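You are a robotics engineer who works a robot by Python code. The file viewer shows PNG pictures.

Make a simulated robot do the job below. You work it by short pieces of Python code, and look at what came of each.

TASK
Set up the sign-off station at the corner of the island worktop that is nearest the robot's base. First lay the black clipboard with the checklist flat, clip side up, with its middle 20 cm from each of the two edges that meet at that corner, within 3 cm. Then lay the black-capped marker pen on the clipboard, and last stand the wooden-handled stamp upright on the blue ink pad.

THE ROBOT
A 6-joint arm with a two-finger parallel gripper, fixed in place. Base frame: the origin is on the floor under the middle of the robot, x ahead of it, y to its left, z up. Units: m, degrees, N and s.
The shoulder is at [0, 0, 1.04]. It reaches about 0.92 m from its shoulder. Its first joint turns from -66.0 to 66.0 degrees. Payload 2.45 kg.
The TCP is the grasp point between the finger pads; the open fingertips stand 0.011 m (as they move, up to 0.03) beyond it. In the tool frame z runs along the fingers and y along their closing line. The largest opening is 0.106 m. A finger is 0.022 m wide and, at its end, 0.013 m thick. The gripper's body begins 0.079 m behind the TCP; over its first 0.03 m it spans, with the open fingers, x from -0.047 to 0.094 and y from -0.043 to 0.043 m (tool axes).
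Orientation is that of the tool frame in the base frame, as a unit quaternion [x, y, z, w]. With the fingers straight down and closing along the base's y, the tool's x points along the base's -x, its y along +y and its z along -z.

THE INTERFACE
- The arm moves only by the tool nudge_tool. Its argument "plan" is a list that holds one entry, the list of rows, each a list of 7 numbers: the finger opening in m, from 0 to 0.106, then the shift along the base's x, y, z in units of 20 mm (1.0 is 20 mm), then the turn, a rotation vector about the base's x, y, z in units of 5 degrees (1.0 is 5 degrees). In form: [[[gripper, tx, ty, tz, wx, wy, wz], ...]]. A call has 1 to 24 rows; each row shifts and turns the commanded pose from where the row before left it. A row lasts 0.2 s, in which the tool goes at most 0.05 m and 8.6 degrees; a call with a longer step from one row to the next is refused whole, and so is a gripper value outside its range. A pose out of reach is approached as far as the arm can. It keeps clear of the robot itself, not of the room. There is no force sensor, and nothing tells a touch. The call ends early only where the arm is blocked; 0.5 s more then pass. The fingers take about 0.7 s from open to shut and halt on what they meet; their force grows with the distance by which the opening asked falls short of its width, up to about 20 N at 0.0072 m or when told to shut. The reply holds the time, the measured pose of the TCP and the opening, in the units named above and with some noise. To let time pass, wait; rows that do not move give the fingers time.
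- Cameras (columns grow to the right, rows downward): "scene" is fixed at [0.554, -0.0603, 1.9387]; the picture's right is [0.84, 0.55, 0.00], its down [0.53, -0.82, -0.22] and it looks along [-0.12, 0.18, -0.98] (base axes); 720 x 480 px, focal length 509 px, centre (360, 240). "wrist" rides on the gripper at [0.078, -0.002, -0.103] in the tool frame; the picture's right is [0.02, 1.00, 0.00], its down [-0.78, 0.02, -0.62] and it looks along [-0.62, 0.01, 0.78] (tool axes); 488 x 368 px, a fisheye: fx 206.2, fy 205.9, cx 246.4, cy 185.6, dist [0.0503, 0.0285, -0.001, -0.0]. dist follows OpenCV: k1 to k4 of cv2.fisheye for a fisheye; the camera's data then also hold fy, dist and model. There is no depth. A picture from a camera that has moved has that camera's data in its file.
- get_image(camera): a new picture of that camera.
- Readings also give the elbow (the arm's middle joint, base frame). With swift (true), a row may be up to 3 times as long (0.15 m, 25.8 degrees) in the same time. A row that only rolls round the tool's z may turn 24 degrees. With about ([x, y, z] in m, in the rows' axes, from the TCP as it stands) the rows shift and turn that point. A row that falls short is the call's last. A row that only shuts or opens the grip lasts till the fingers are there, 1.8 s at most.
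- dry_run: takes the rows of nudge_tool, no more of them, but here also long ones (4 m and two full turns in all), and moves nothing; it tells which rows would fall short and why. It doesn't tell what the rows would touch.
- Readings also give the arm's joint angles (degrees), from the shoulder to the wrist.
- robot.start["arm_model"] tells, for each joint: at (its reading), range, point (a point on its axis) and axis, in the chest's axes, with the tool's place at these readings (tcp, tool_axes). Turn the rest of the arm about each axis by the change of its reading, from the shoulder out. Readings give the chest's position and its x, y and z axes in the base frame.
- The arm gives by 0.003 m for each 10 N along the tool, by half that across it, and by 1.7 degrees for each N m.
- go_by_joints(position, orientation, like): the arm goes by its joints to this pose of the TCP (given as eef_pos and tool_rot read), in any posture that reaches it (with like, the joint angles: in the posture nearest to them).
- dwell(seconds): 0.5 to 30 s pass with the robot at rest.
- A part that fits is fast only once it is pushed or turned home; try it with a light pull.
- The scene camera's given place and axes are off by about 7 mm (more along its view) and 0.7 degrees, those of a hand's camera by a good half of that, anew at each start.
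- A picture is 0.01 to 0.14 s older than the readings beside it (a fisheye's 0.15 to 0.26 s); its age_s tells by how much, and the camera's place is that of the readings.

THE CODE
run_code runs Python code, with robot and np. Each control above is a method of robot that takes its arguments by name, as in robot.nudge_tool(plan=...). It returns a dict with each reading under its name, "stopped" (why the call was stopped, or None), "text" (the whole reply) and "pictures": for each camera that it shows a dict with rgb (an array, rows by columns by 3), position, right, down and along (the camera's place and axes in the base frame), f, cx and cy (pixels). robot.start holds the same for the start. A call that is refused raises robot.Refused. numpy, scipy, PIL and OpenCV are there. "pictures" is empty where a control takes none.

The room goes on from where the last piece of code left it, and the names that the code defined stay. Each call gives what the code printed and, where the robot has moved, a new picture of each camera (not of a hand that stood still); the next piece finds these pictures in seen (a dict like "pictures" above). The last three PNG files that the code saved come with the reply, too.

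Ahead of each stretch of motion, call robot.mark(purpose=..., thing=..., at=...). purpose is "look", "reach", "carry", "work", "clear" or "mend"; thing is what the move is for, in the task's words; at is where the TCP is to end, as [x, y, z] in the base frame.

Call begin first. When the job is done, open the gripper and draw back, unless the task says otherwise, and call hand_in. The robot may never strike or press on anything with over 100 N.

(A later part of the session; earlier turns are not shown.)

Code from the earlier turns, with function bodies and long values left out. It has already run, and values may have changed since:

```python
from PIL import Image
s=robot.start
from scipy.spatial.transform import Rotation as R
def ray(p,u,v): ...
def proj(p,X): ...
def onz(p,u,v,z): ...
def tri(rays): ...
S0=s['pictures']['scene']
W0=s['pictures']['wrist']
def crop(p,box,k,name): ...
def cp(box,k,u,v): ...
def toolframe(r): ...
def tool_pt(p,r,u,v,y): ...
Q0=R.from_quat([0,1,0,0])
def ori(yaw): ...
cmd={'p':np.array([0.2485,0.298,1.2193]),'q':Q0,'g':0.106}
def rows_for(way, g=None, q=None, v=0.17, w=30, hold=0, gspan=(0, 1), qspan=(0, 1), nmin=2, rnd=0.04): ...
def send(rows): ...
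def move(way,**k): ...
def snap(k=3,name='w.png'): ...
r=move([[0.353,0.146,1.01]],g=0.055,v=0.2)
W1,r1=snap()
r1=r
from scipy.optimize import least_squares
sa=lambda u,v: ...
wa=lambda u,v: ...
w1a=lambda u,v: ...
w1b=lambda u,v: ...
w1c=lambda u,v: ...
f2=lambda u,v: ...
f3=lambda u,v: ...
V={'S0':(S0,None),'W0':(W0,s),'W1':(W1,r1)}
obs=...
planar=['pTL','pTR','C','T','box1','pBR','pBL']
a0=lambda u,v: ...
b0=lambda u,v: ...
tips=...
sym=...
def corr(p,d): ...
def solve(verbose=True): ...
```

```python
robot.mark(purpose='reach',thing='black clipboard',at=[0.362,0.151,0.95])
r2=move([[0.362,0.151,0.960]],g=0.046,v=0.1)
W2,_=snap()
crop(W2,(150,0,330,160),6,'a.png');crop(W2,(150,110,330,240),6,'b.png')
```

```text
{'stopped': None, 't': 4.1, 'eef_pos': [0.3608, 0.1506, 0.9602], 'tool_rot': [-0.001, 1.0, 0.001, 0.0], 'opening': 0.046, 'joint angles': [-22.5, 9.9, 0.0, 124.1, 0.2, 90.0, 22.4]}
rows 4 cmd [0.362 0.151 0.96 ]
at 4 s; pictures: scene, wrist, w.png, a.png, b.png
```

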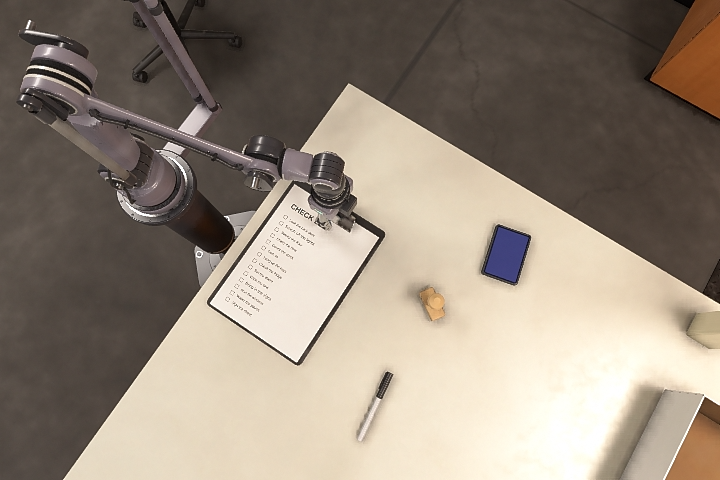

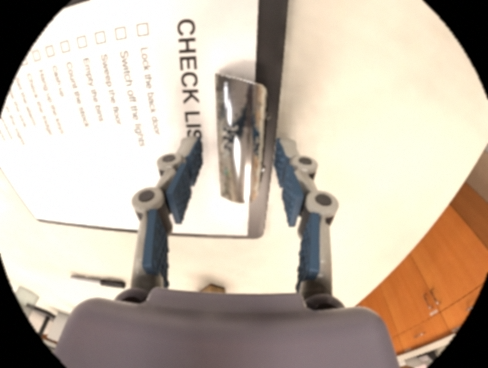

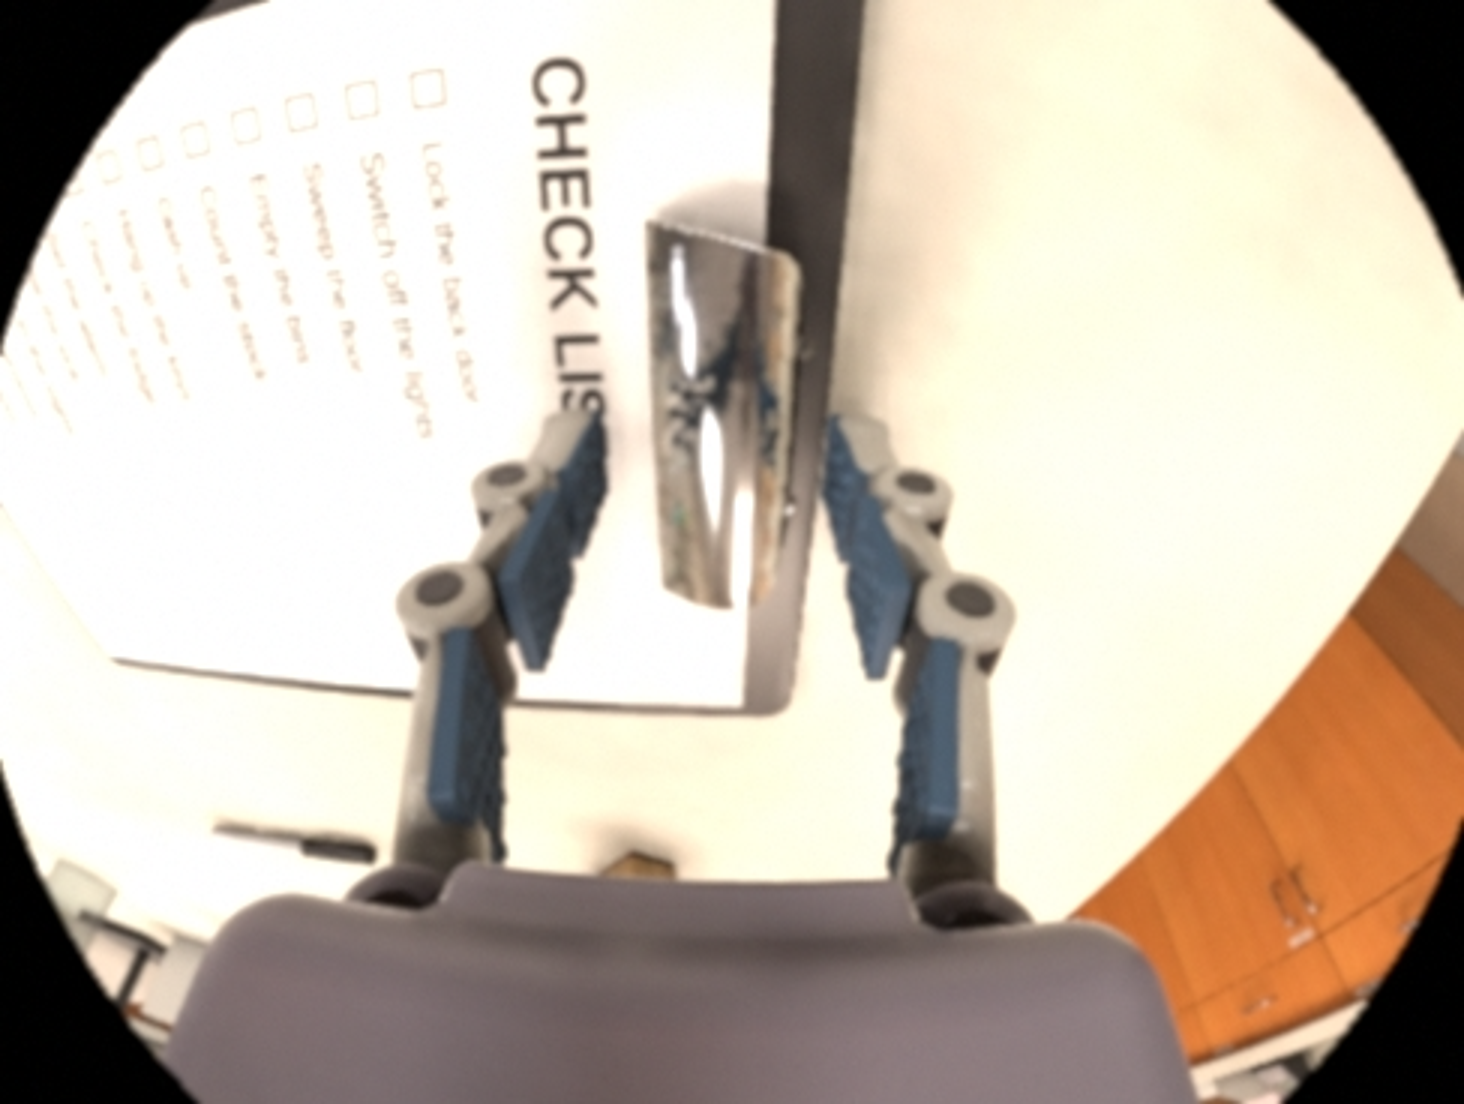

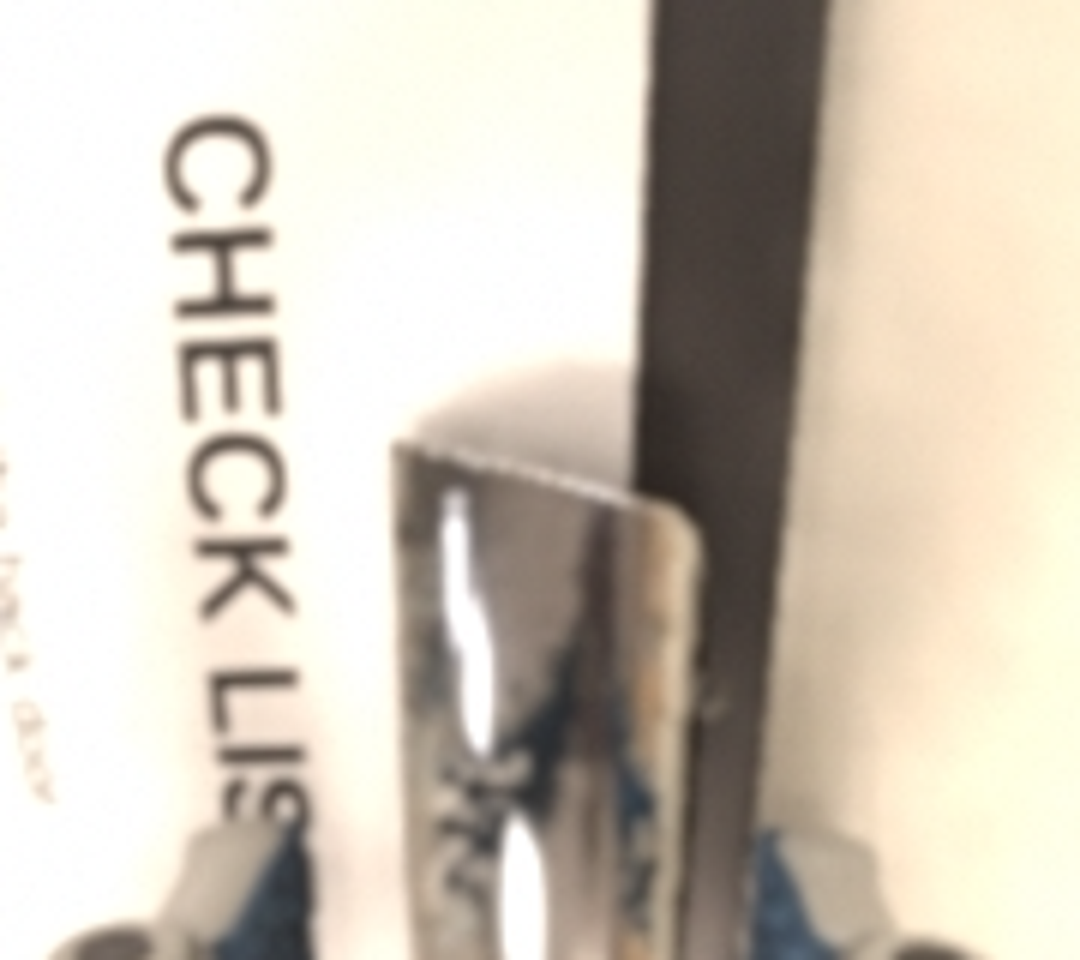

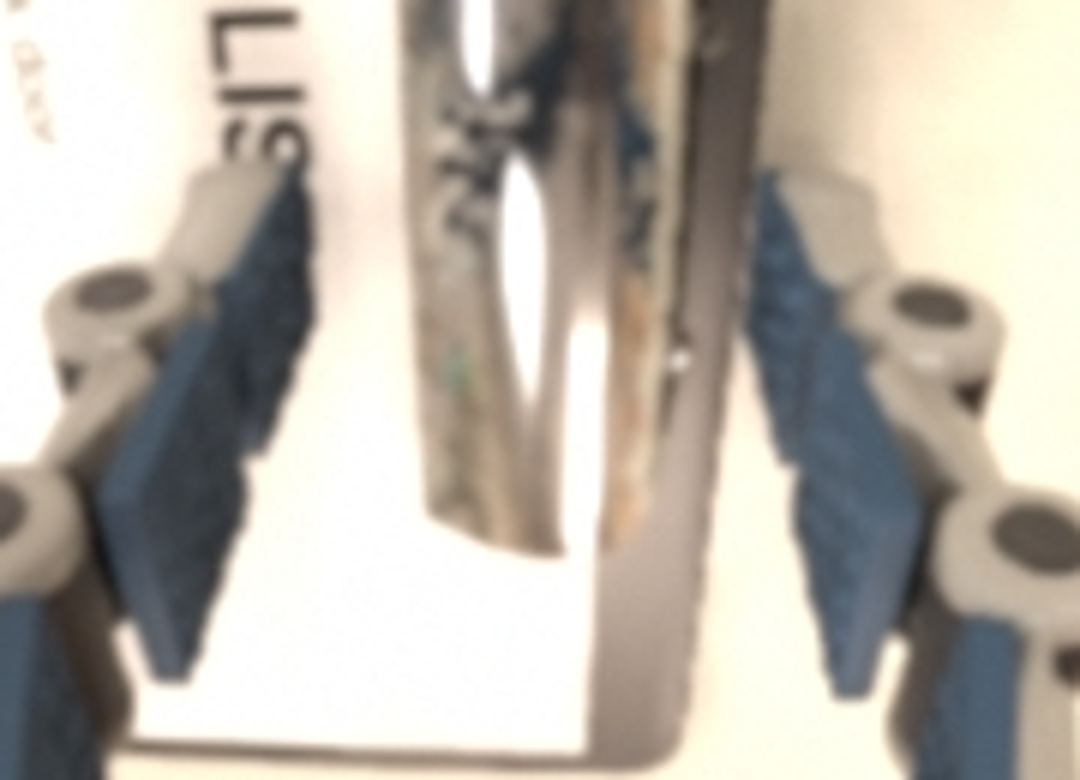

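```python
V['W2']=(W2,r2)
w2a=lambda u,v:cp((150,0),6,u,v); w2b=lambda u,v:cp((150,110),6,u,v)
obs['C']['W2']=w2a(217,163); obs['box1']['W2']=f3(428,89); obs['pTR']['W2']=w2b(587,750); obs['pBR']['W2']=f3(114,657)
obs['clFL']['W2']=w2a(394,441); obs['clFR']['W2']=w2b(427,513)
obs['clBL']={'W1':w1a(745,685),'W2':w2a(683,515),'S0':sa(388,288)}
obs['H']={'W1':w1a(308,449),'W2':w2a(224,274)}; obs['K']={'W1':w1a(317,725),'W2':w2a(243,558)}
obs['L']={'W1':w1a(283,846),'W2':w2a(216,680)}
obs['box2']={'W1':f3(474,134),'W2':f3(362,100)};obs['box3']={'W1':f3(424,140),'W2':f3(301,112)}
planar+=['H','K','L','box2','box3']
tips['W2']=(0.046,[w2b(304,165),w2b(318,320),w2b(759,175),w2b(743,330)])
sym.append(('W2',w2b(111,291),w2b(931,304)))
dw,ds,PT=solve()
```

```text
res clFL S0 [-1.1  1.1]
res clFL W0 [-1.1 -0. ]
res clFR W0 [-1.1 -0.1]
tipres W1 [-1.9 -0. ]
tipres W1 [-2.  -0.3]
tipres W2 [-1.1 -0.3]
tipres W2 [-1.4  0.3]
dw [0.0067 0.0031 0.0036] [-0.01  0.17 -0.23] ds [ 0.0022 -0.0014 -0.0032] [0.1  0.17 0.1 ]
paper z 0.9263 0.0022 hw 0.0109 ex 0.0028 tipz {'W0': np.float64(0.011), 'W1': np.float64(0.0279), 'W2': np.float64(0.0274)} cost 38.65718442097795
[[ 0.0139  0.0671 -0.0228]
 [ 0.0137  0.0682 -0.0554]
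 [ 0.0084  0.0448  0.0031]
 [ 0.0085  0.0457 -0.033 ]
 [ 0.0126  0.0224 -0.08  ]
 [ 0.0119  0.0397 -0.0024]]
pTL [0.2522 0.1606 0.9263]
pTR [0.4634 0.1606 0.9263]
C [0.2785 0.1188 0.9263]
T [0.3619 0.1226 0.9262]
box1 [0.2771 0.0911 0.9263]
pBR [ 0.4641 -0.1348  0.9263]
pBL [ 0.251  -0.1351  0.9263]
corner [0.2166 0.4206 0.9164]
clFL [0.3072 0.1367 0.9315]
clFR [0.4073 0.136  0.9272]
clBL [0.3126 0.1649 0.9397]
padD [0.6787 0.215  0.9319]
knob [0.6238 0.1019 0.9849]
H [0.2897 0.1189 0.9263]
K [0.3202 0.1187 0.9263]
L [0.3344 0.1141 0.9263]
box2 [0.2771 0.0756 0.9263]
box3 [0.277  0.06   0.9263]
at 4 s; pictures: none, as the robot has not moved
```

```python
robot.mark(purpose='reach',thing='black clipboard',at=[0.360,0.151,0.955])
rows,p,q,g=rows_for([[0.360,0.151,0.955]],v=0.05)
rows+=[[0.036,0,0,0,0,0,0],[0.015,0,0,0,0,0,0],[0.015,0,0,0,0,0,0]]
r3=send(rows);cmd.update(p=p,g=0.015)
W3,_=snap()
crop(W3,(150,60,330,240),6,'a.png')
```

```text
{'stopped': None, 't': 5.9, 'eef_pos': [0.3602, 0.1522, 0.9542], 'tool_rot': [-0.001, 1.0, 0.001, 0.0], 'opening': 0.03, 'joint angles': [-22.7, 10.2, 0.0, 125.3, 0.2, 89.9, 22.5]}
at 6 s; pictures: scene, wrist, w.png, a.png
```

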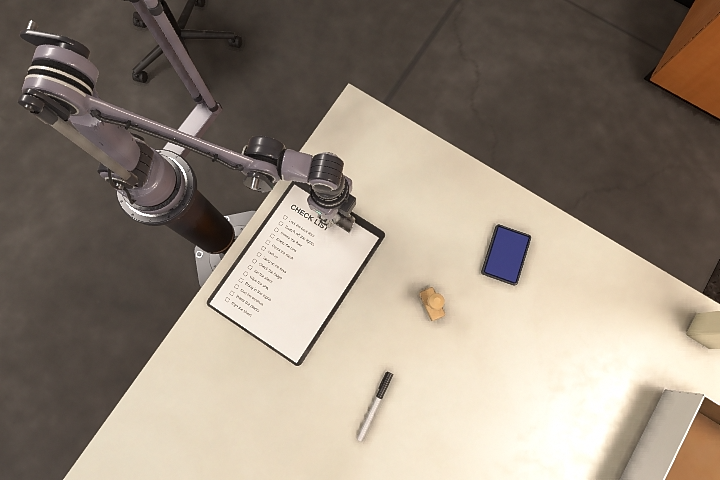

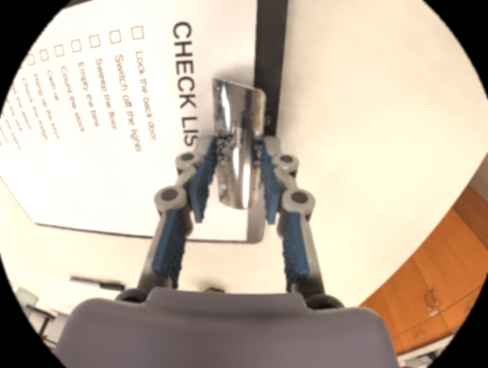

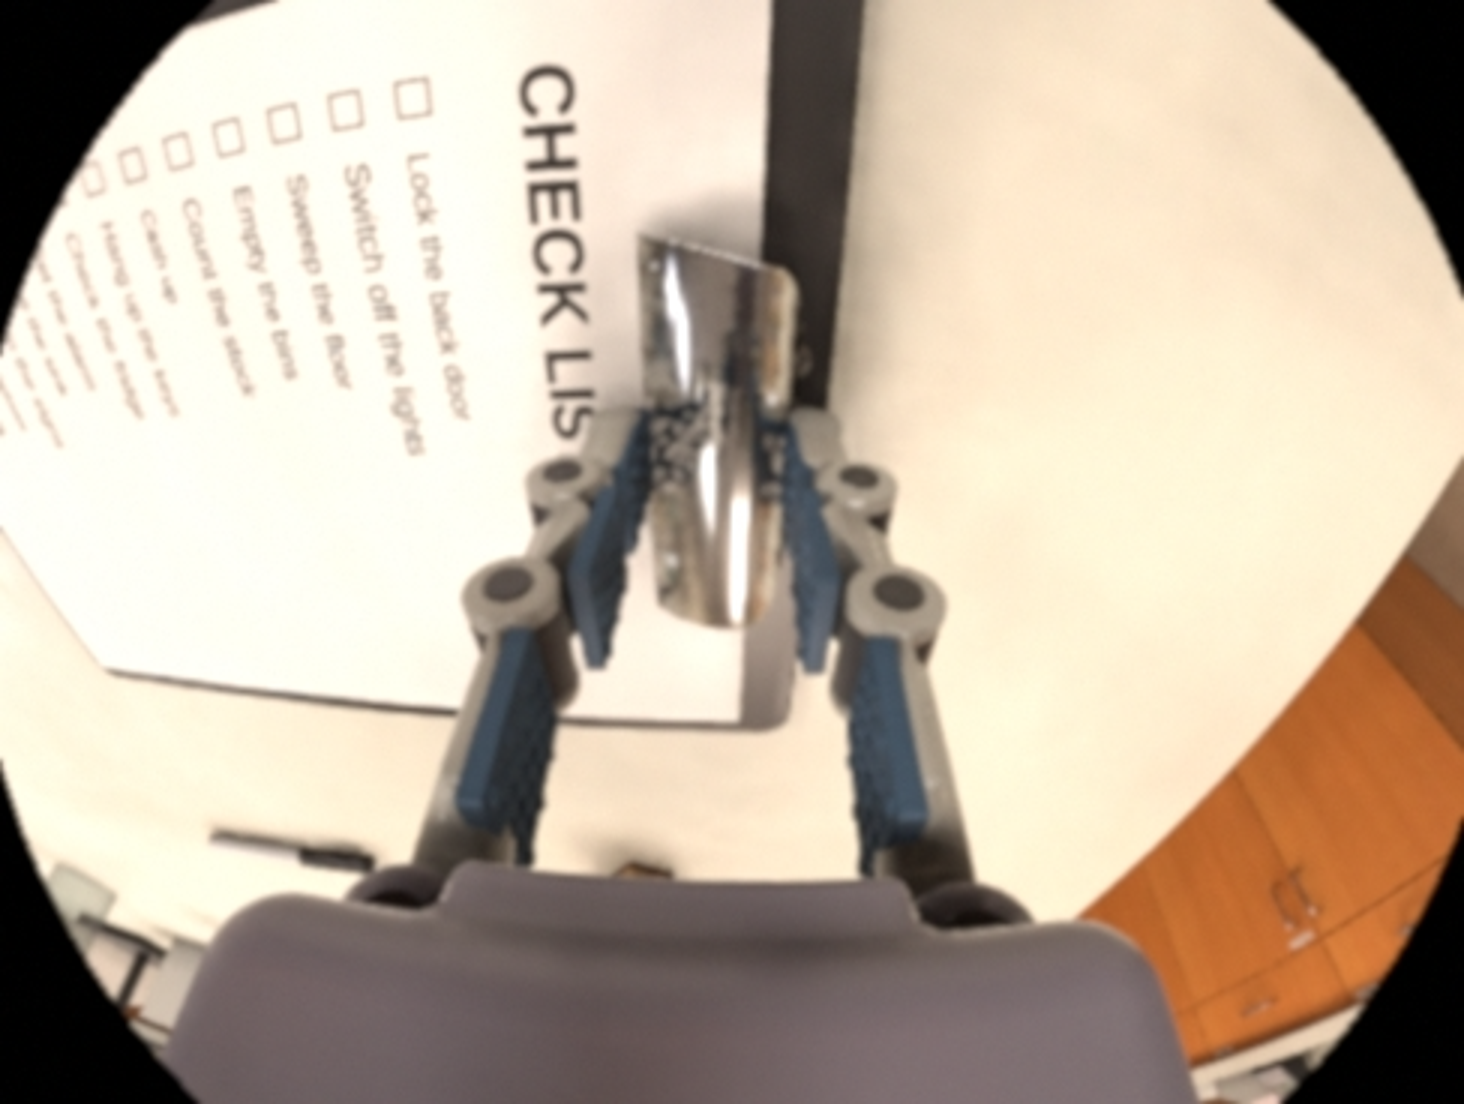

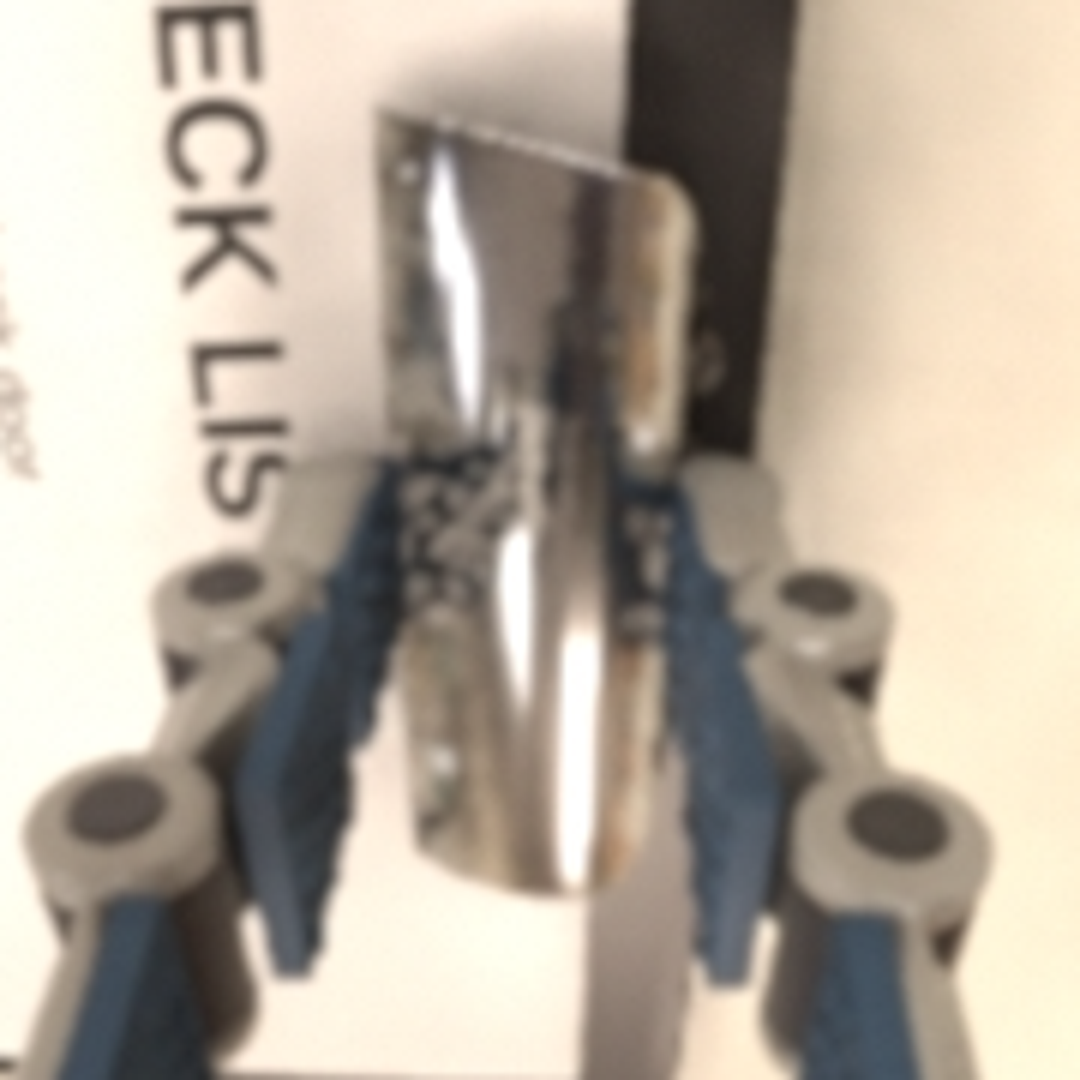

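```python
Sc=corr(S0,ds); ZT=0.922
E={n:onz(Sc,*f2(u,v),ZT) for n,(u,v) in {'e1':(697,167),'e1b':(400,580),'e1c':(127,959),'e2':(1000,345),'e2b':(1438,603),'TL':(592,353),'TR':(773,466),'BL':(412,607),'BR':(597,732)}.items()}
for n in E: print(n,E[n].round(4))
c=np.mean([onz(Sc,*f2(*uv),0.925) for uv in [(592,353),(773,466),(412,607),(597,732)]],axis=0);print('centre',c)
tgt=np.array([E['e1'][0]+.2,E['e1'][1]-.2]);sh=np.r_[tgt-c[:2],0];print('shift',sh)
end=cmd['p']+sh
print(robot.dry_run(plan=[[[0.015]+list(sh/.02)+[0,0,0]]])['text'])
robot.mark(purpose='carry',thing='black clipboard',at=list(map(float,end)))
st=cmd['p'].copy()
r4=move([st+sh*.03+[0,0,.003],st+sh*.95+[0,0,.003],end+[0,0,0.0005]],v=0.11)
W4,_=snap()
```

```text
e1 [0.2185 0.4182 0.922 ]
e1b [ 0.2189 -0.1262  0.922 ]
e1c [ 0.2189 -0.5465  0.922 ]
e2 [0.6013 0.4196 0.922 ]
e2b [1.1043 0.4209 0.922 ]
TL [0.2442 0.1769 0.922 ]
TR [0.4701 0.1773 0.922 ]
BL [ 0.2452 -0.1413  0.922 ]
BR [ 0.4688 -0.1408  0.922 ]
centre [0.35766095 0.01779064 0.925     ]
shift [0.06082804 0.20042184 0.        ]
every row is in reach
{'stopped': None, 't': 9.2, 'eef_pos': [0.4222, 0.3523, 0.958], 'tool_rot': [0.0, 1.0, 0.0, 0.0], 'opening': 0.03, 'joint angles': [-39.9, 35.8, 0.0, 112.4, 0.1, 90.0, 39.9]}
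rows 15 cmd [0.4208 0.3514 0.9555]
at 9 s; pictures: scene, wrist, w.png
```

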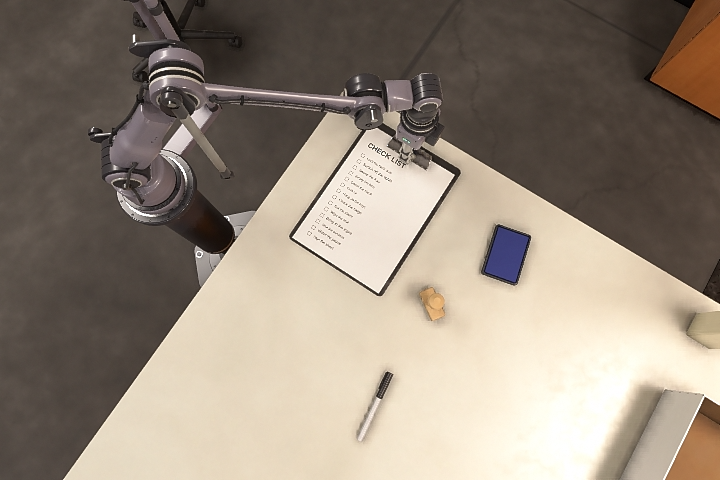

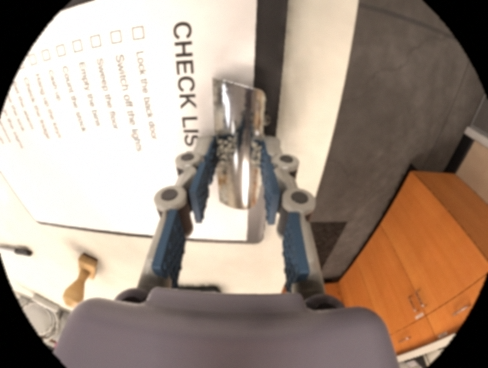

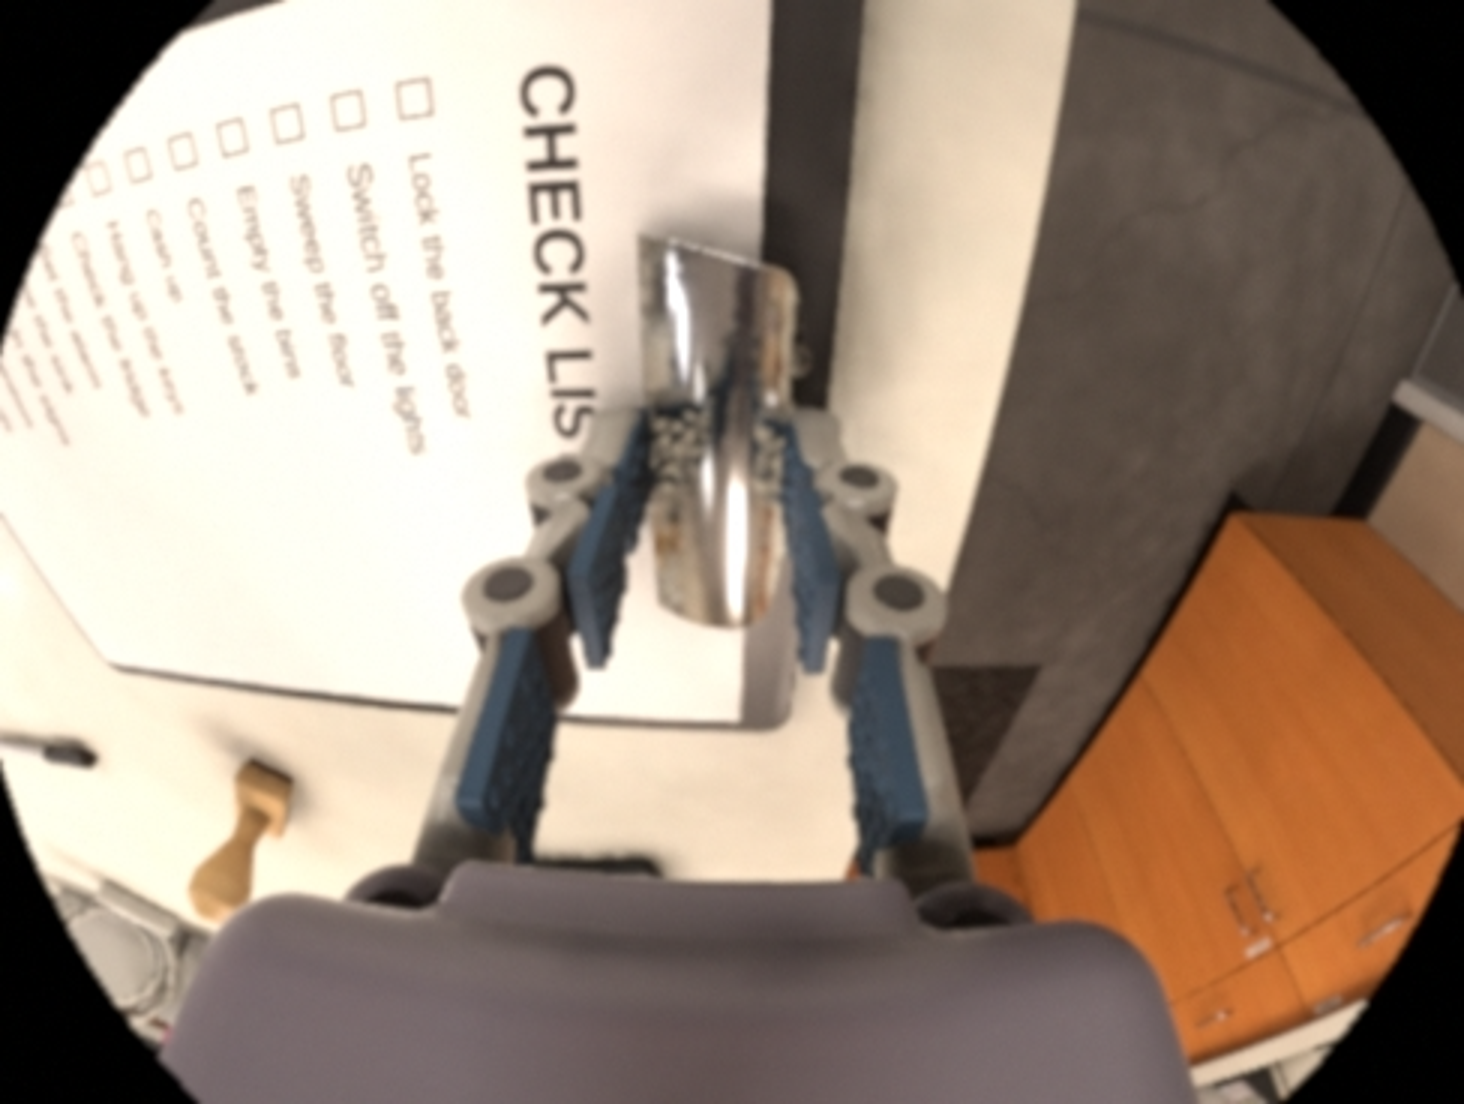

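```python
S4=robot.get_image(camera='scene')['pictures']['scene']
crop(S4,(270,100,490,310),5,'a.png');crop(S4,(335,360,415,455),10,'b.png')
print(W4['position'],W3['position'])
```

```text
[0.3432 0.3491 1.0601] [0.282  0.148  1.0578]
at 9 s; pictures: a.png, b.png
```

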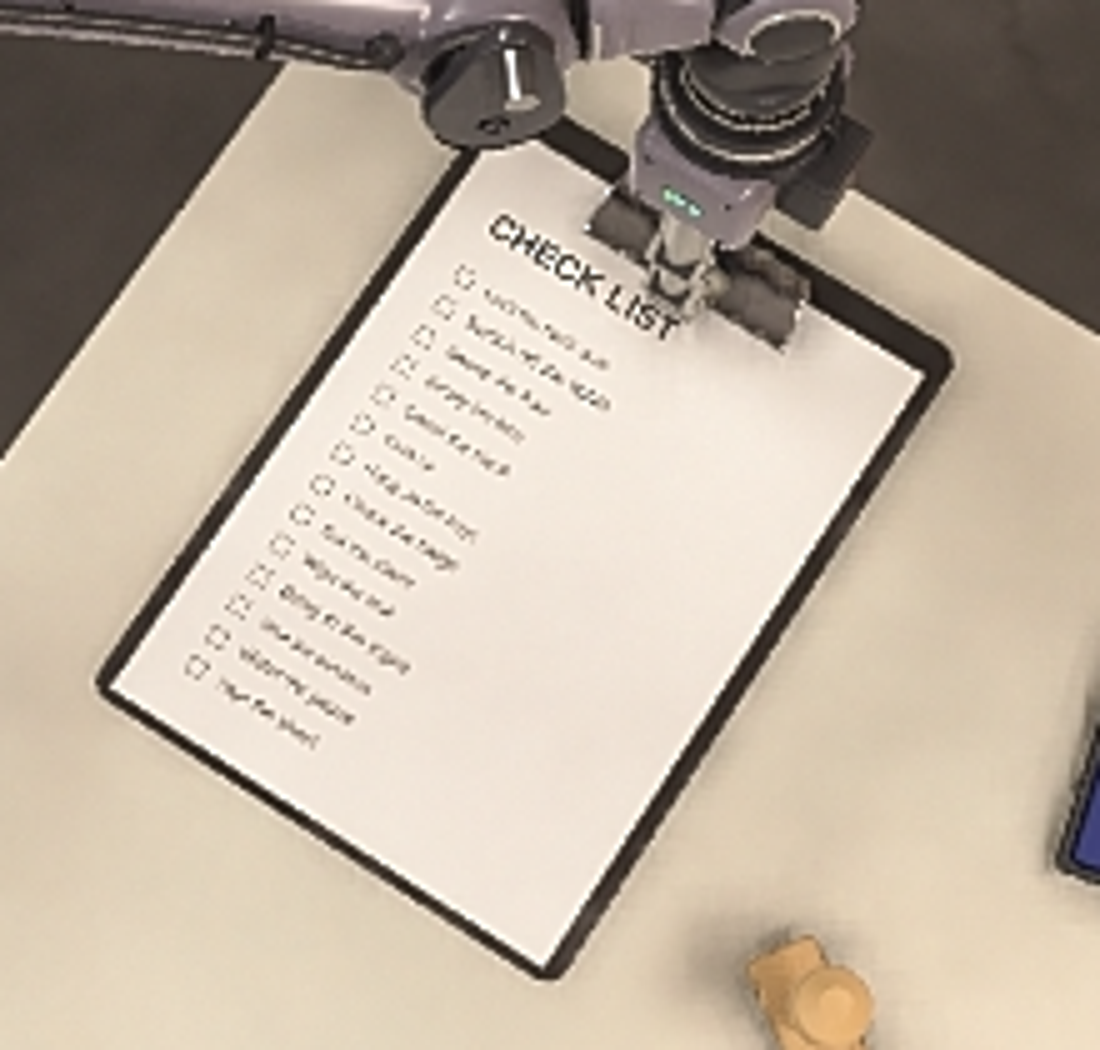

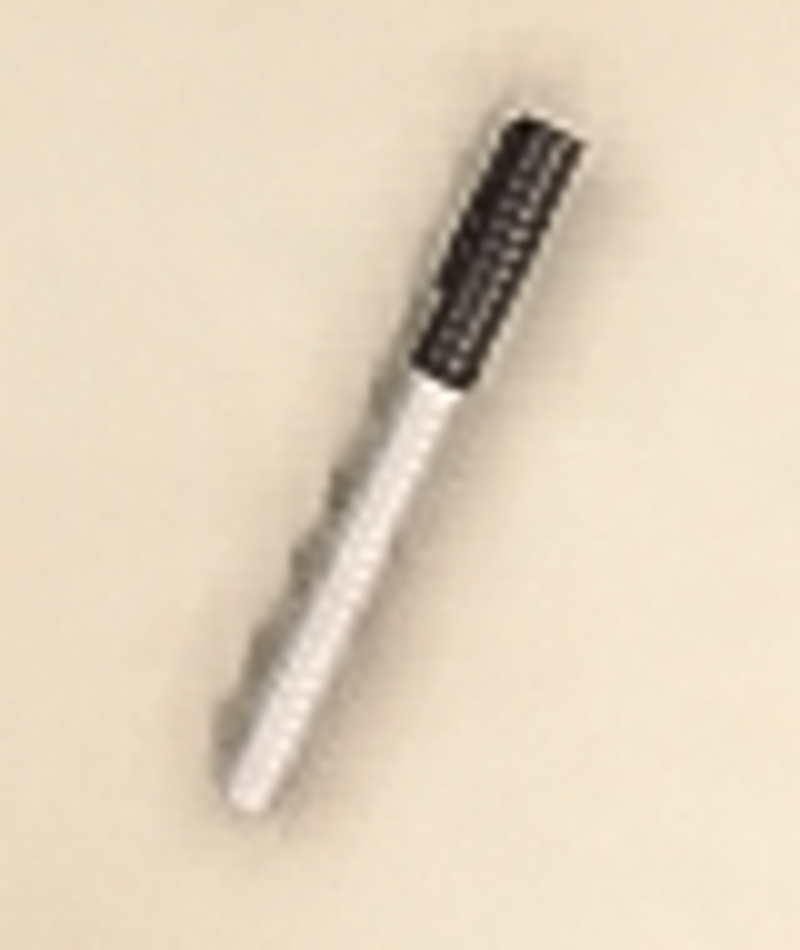

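```python
a=lambda u,v:onz(Sc,*cp((270,100),5,u,v),0.925)
TR,BL,BR=a(960,357),a(92,690),a(553,985)
c=(TR+BL)/2;print(TR,BL,BR,c,'dist',c[0]-0.2187,0.419-c[1])
b=lambda u,v:onz(Sc,*cp((335,360),10,u,v),0.929)
cap,mid,tail=b(557,128),b(441,377),b(244,812)
print(cap,mid,tail,np.linalg.norm(cap-tail),np.linalg.norm(b(412,362)-b(473,390)),np.linalg.norm(b(330,560)-b(382,585)))
pc=(cap+tail)/2;ang=np.degrees(np.arctan2(*(cap-tail)[1::-1]));print(pc,ang)
for yaw in (ang,ang-180):
    rv=(ori(yaw)*cmd['q'].inv()).as_rotvec(degrees=True)
    print(yaw,robot.dry_run(plan=[[[0.04,0,0,4,0,0,0],[0.04]+list((pc+[0,0,.1]-cmd['p']-[0,0,.08])/.02)+list(rv/5),[0.04,0,0,-3.8,0,0,0]]])['text'])
k=lambda u,v,z:onz(Sc,*cp((400,210),8,u,v),z)
B=[k(155,668,.942),k(260,615,.942),k(363,838,.942),k(258,887,.942)];print(np.round(B,4),np.mean(B,axis=0))
Pd=[k(787,133,.933),k(1031,218,.933),k(925,578,.933),k(678,492,.933)];print(np.round(Pd,4),np.mean(Pd,axis=0))
```

```text
[0.53218334 0.37670752 0.925     ] [0.30697581 0.05829441 0.925     ] [0.53037235 0.05915364 0.925     ] [0.41957958 0.21750097 0.925     ] dist 0.20087957814075313 0.2014990347328109
[ 0.62510565 -0.05394306  0.929     ] [ 0.63106566 -0.10490001  0.929     ] [ 0.64207622 -0.19086576  0.929     ] 0.1379703826137093 0.012676949919788454 0.010802521560237881
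[ 0.63359093 -0.12240441  0.929     ] 97.06536360299177
97.06536360299177 every row is in reach
-82.93463639700823 every row is in reach
[[0.591  0.1046 0.942 ]
 [0.6059 0.1298 0.942 ]
 [0.6553 0.0968 0.942 ]
 [0.6399 0.0727 0.942 ]] [0.62301953 0.10097798 0.942     ]
[[0.6553 0.3109 0.933 ]
 [0.7184 0.3253 0.933 ]
 [0.7408 0.2298 0.933 ]
 [0.6782 0.2151 0.933 ]] [0.69818142 0.27026664 0.933     ]
at 9 s; pictures: scene, wrist
```

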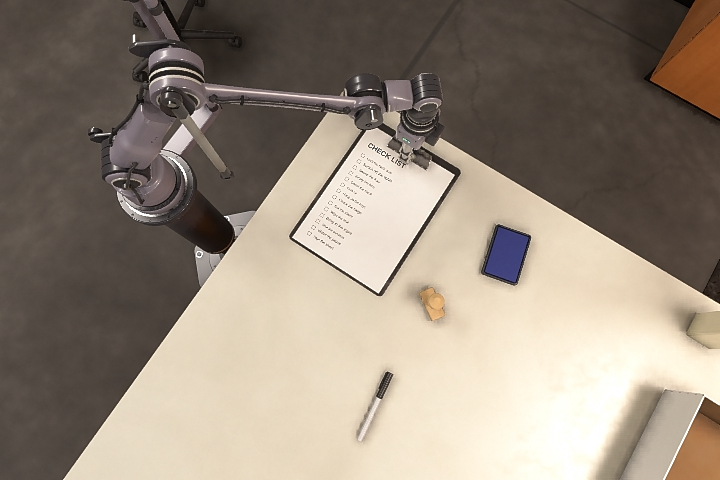

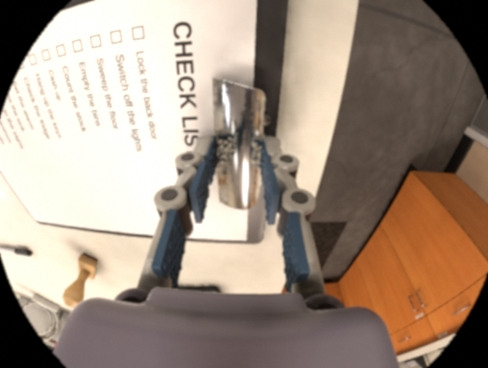

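```python
p0=cmd['p'].copy()
robot.mark(purpose='clear',thing='black clipboard',at=[float(p0[0]),float(p0[1]),0.98])
rows=[[0.015,0,0,-0.1,0,0,0],[0.036,0,0,0,0,0,0],[0.044,0,0,0,0,0,0],[0.044,0,0,0,0,0,0],[0.044,0,0,0.4,0,0,0],[0.044,0,0,0.9,0,0,0]]
r=send(rows);cmd.update(p=p0+[0,0,0.024],g=0.044)
assert r['stopped'] is None and r['opening']>0.04
robot.mark(purpose='reach',thing='black-capped marker pen',at=[0.6335,-0.1215,0.952])
r5=move([[p0[0]+.01,p0[1]-.04,1.05],[0.60,-0.06,1.05],[0.6335,-0.1215,0.995]],g=0.04,q=ori(-83),v=0.22,w=40,qspan=(0.1,0.9),rnd=0.06)
W5,_=snap()
crop(W5,(170,30,320,230),5,'a.png')
```

```text
{'stopped': None, 't': 11.2, 'eef_pos': [0.4198, 0.3511, 0.9812], 'tool_rot': [-0.001, 1.0, -0.002, 0.0], 'opening': 0.0436, 'joint angles': [-39.9, 34.2, 0.0, 108.5, -0.1, 90.1, 39.9]}
{'stopped': None, 't': 15.5, 'eef_pos': [0.6334, -0.1214, 0.996], 'tool_rot': [0.662, 0.749, 0.001, -0.002], 'opening': 0.0395, 'joint angles': [10.9, 55.7, 0.0, 89.0, 0.2, 90.2, 72.0]}
rows 20 cmd [ 0.6335 -0.1215  0.995 ]
at 16 s; pictures: scene, wrist, w.png, a.png
```

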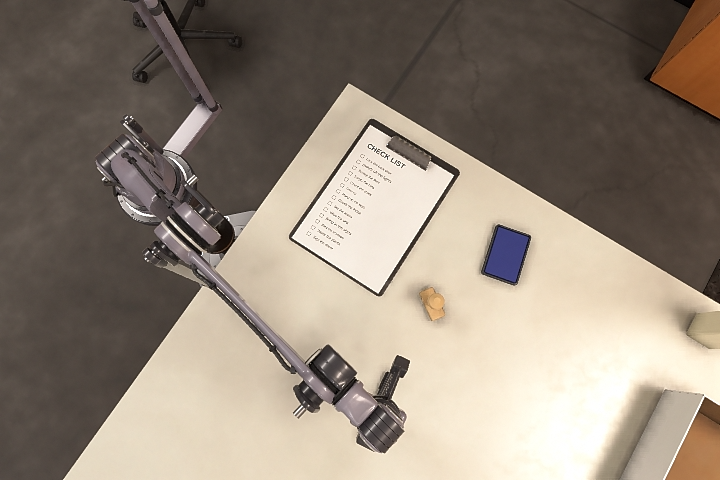

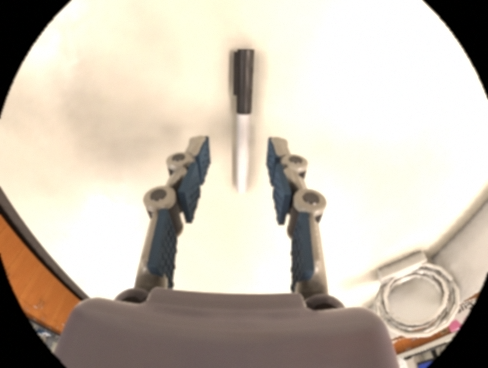

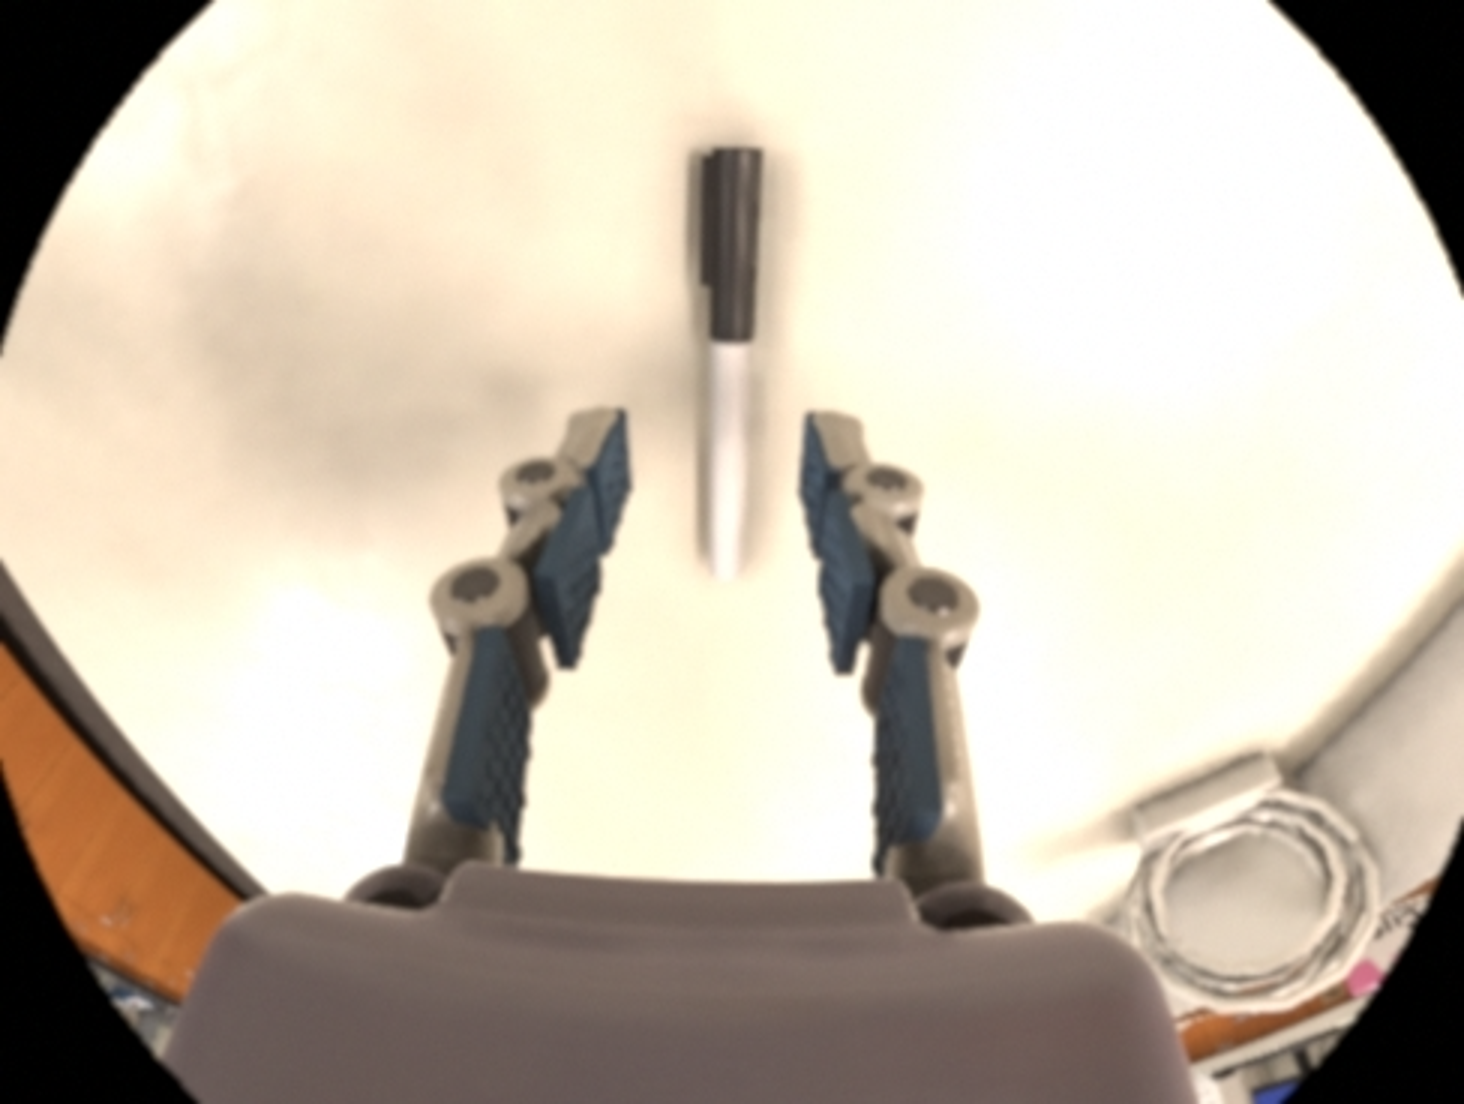

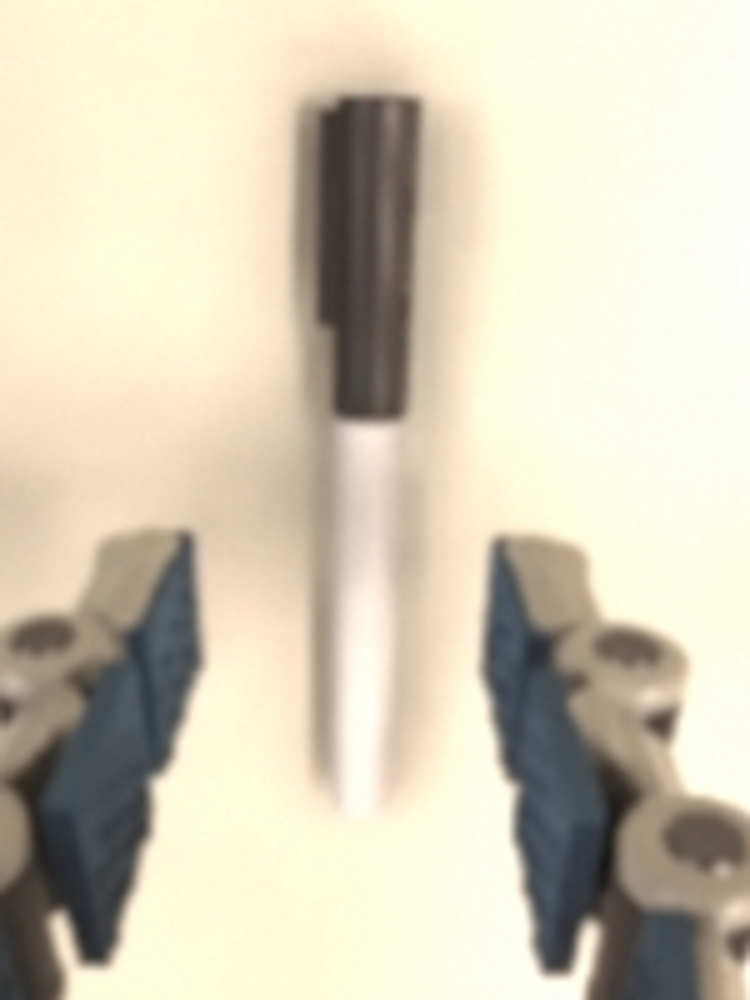

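```python
Wc=corr(W5,dw)
wp=lambda u,v:cp((170,30),5,u,v)
for n,w_,s_ in [('cap',(379,97),(557,128)),('mid',(370,418),(441,377)),('tail',(357,818),(244,812))]:
    print(n,onz(Wc,*wp(*w_),0.929).round(4),tri([ray(Wc,*wp(*w_)),ray(Sc,*cp((335,360),10,*s_))]))
print(np.linalg.norm(onz(Wc,*wp(335,410),.929)-onz(Wc,*wp(407,410),.929)))
```

```text
cap [ 0.6278 -0.053   0.929 ] (array([ 0.62761415, -0.05376194,  0.89240178]), [np.float64(1.653266437878717e-05), np.float64(1.6532664378822255e-05)])
mid [ 0.6341 -0.1046  0.929 ] (array([ 0.63273111, -0.10524898,  0.92629496]), [np.float64(0.0014761496573696042), np.float64(0.0014761496573694316)])
tail [ 0.644  -0.1919  0.929 ] (array([ 0.64291904, -0.19069691,  0.93031996]), [np.float64(0.0009521517025732794), np.float64(0.0009521517025732265)])
0.012029802954838176
at 16 s; pictures: none, as the robot has not moved
```

```python
robot.mark(purpose='reach',thing='black-capped marker pen',at=[0.636,-0.121,0.952])
rows,p,q,g=rows_for([[0.636,-0.121,0.952]],v=0.07,g=0.03)
rows+=[[0.018,0,0,0,0,0,0],[0.0,0,0,0,0,0,0],[0.0,0,0,0,0,0,0]]
r6=send(rows);cmd.update(p=p,g=0.0)
W6,_=snap()
```

```text
{'stopped': None, 't': 18.0, 'eef_pos': [0.637, -0.1192, 0.9535], 'tool_rot': [0.662, 0.749, 0.002, -0.001], 'opening': 0.0131, 'joint angles': [10.8, 57.0, 0.0, 96.1, 0.2, 90.1, 72.1]}
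at 18 s; pictures: scene, wrist, w.png
```

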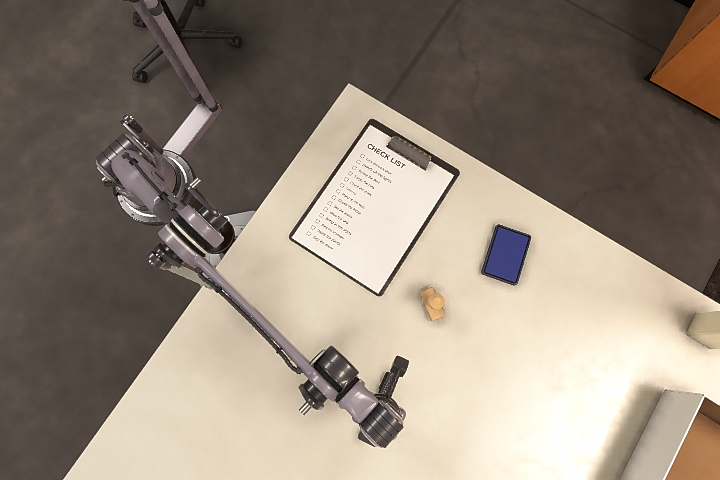

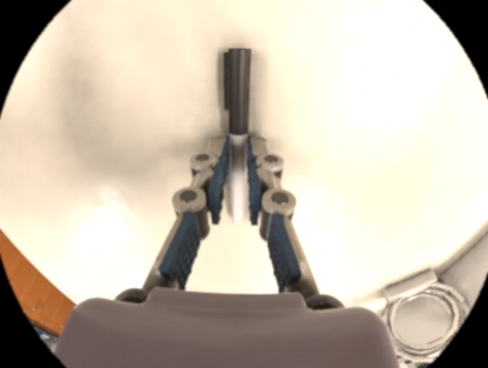

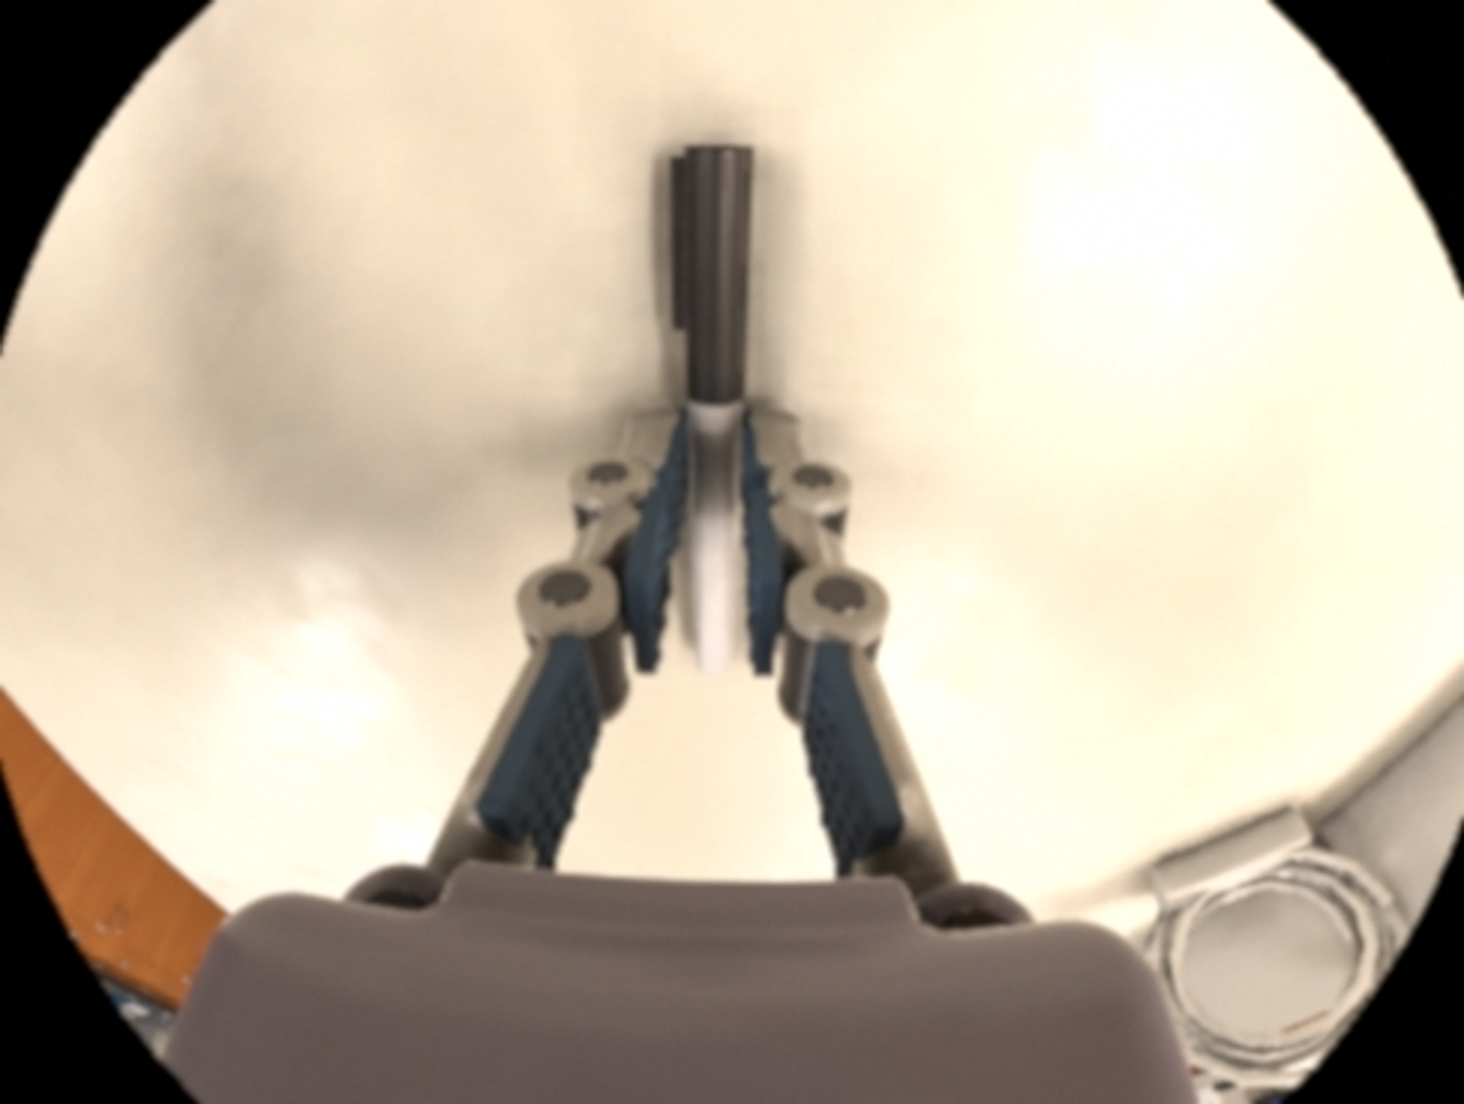

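```python
robot.mark(purpose='carry',thing='black-capped marker pen',at=[0.425,0.205,0.9565])
r7=move([[0.630,-0.112,1.03],[0.428,0.20,1.03],[0.425,0.205,0.9565]],v=0.19,rnd=0.05)
W7,_=snap()
print(W6['position'],W7['position'])
```

```text
{'stopped': None, 't': 22.3, 'eef_pos': [0.4235, 0.2057, 0.9575], 'tool_rot': [0.662, 0.749, 0.002, -0.001], 'opening': 0.0131, 'joint angles': [-25.7, 22.9, 0.0, 120.1, 0.2, 90.0, 108.6]}
rows 20 cmd [0.425  0.205  0.9565]
[ 0.6253 -0.0456  1.0566] [0.4127 0.2797 1.0603]
at 22 s; pictures: scene, wrist, w.png
```

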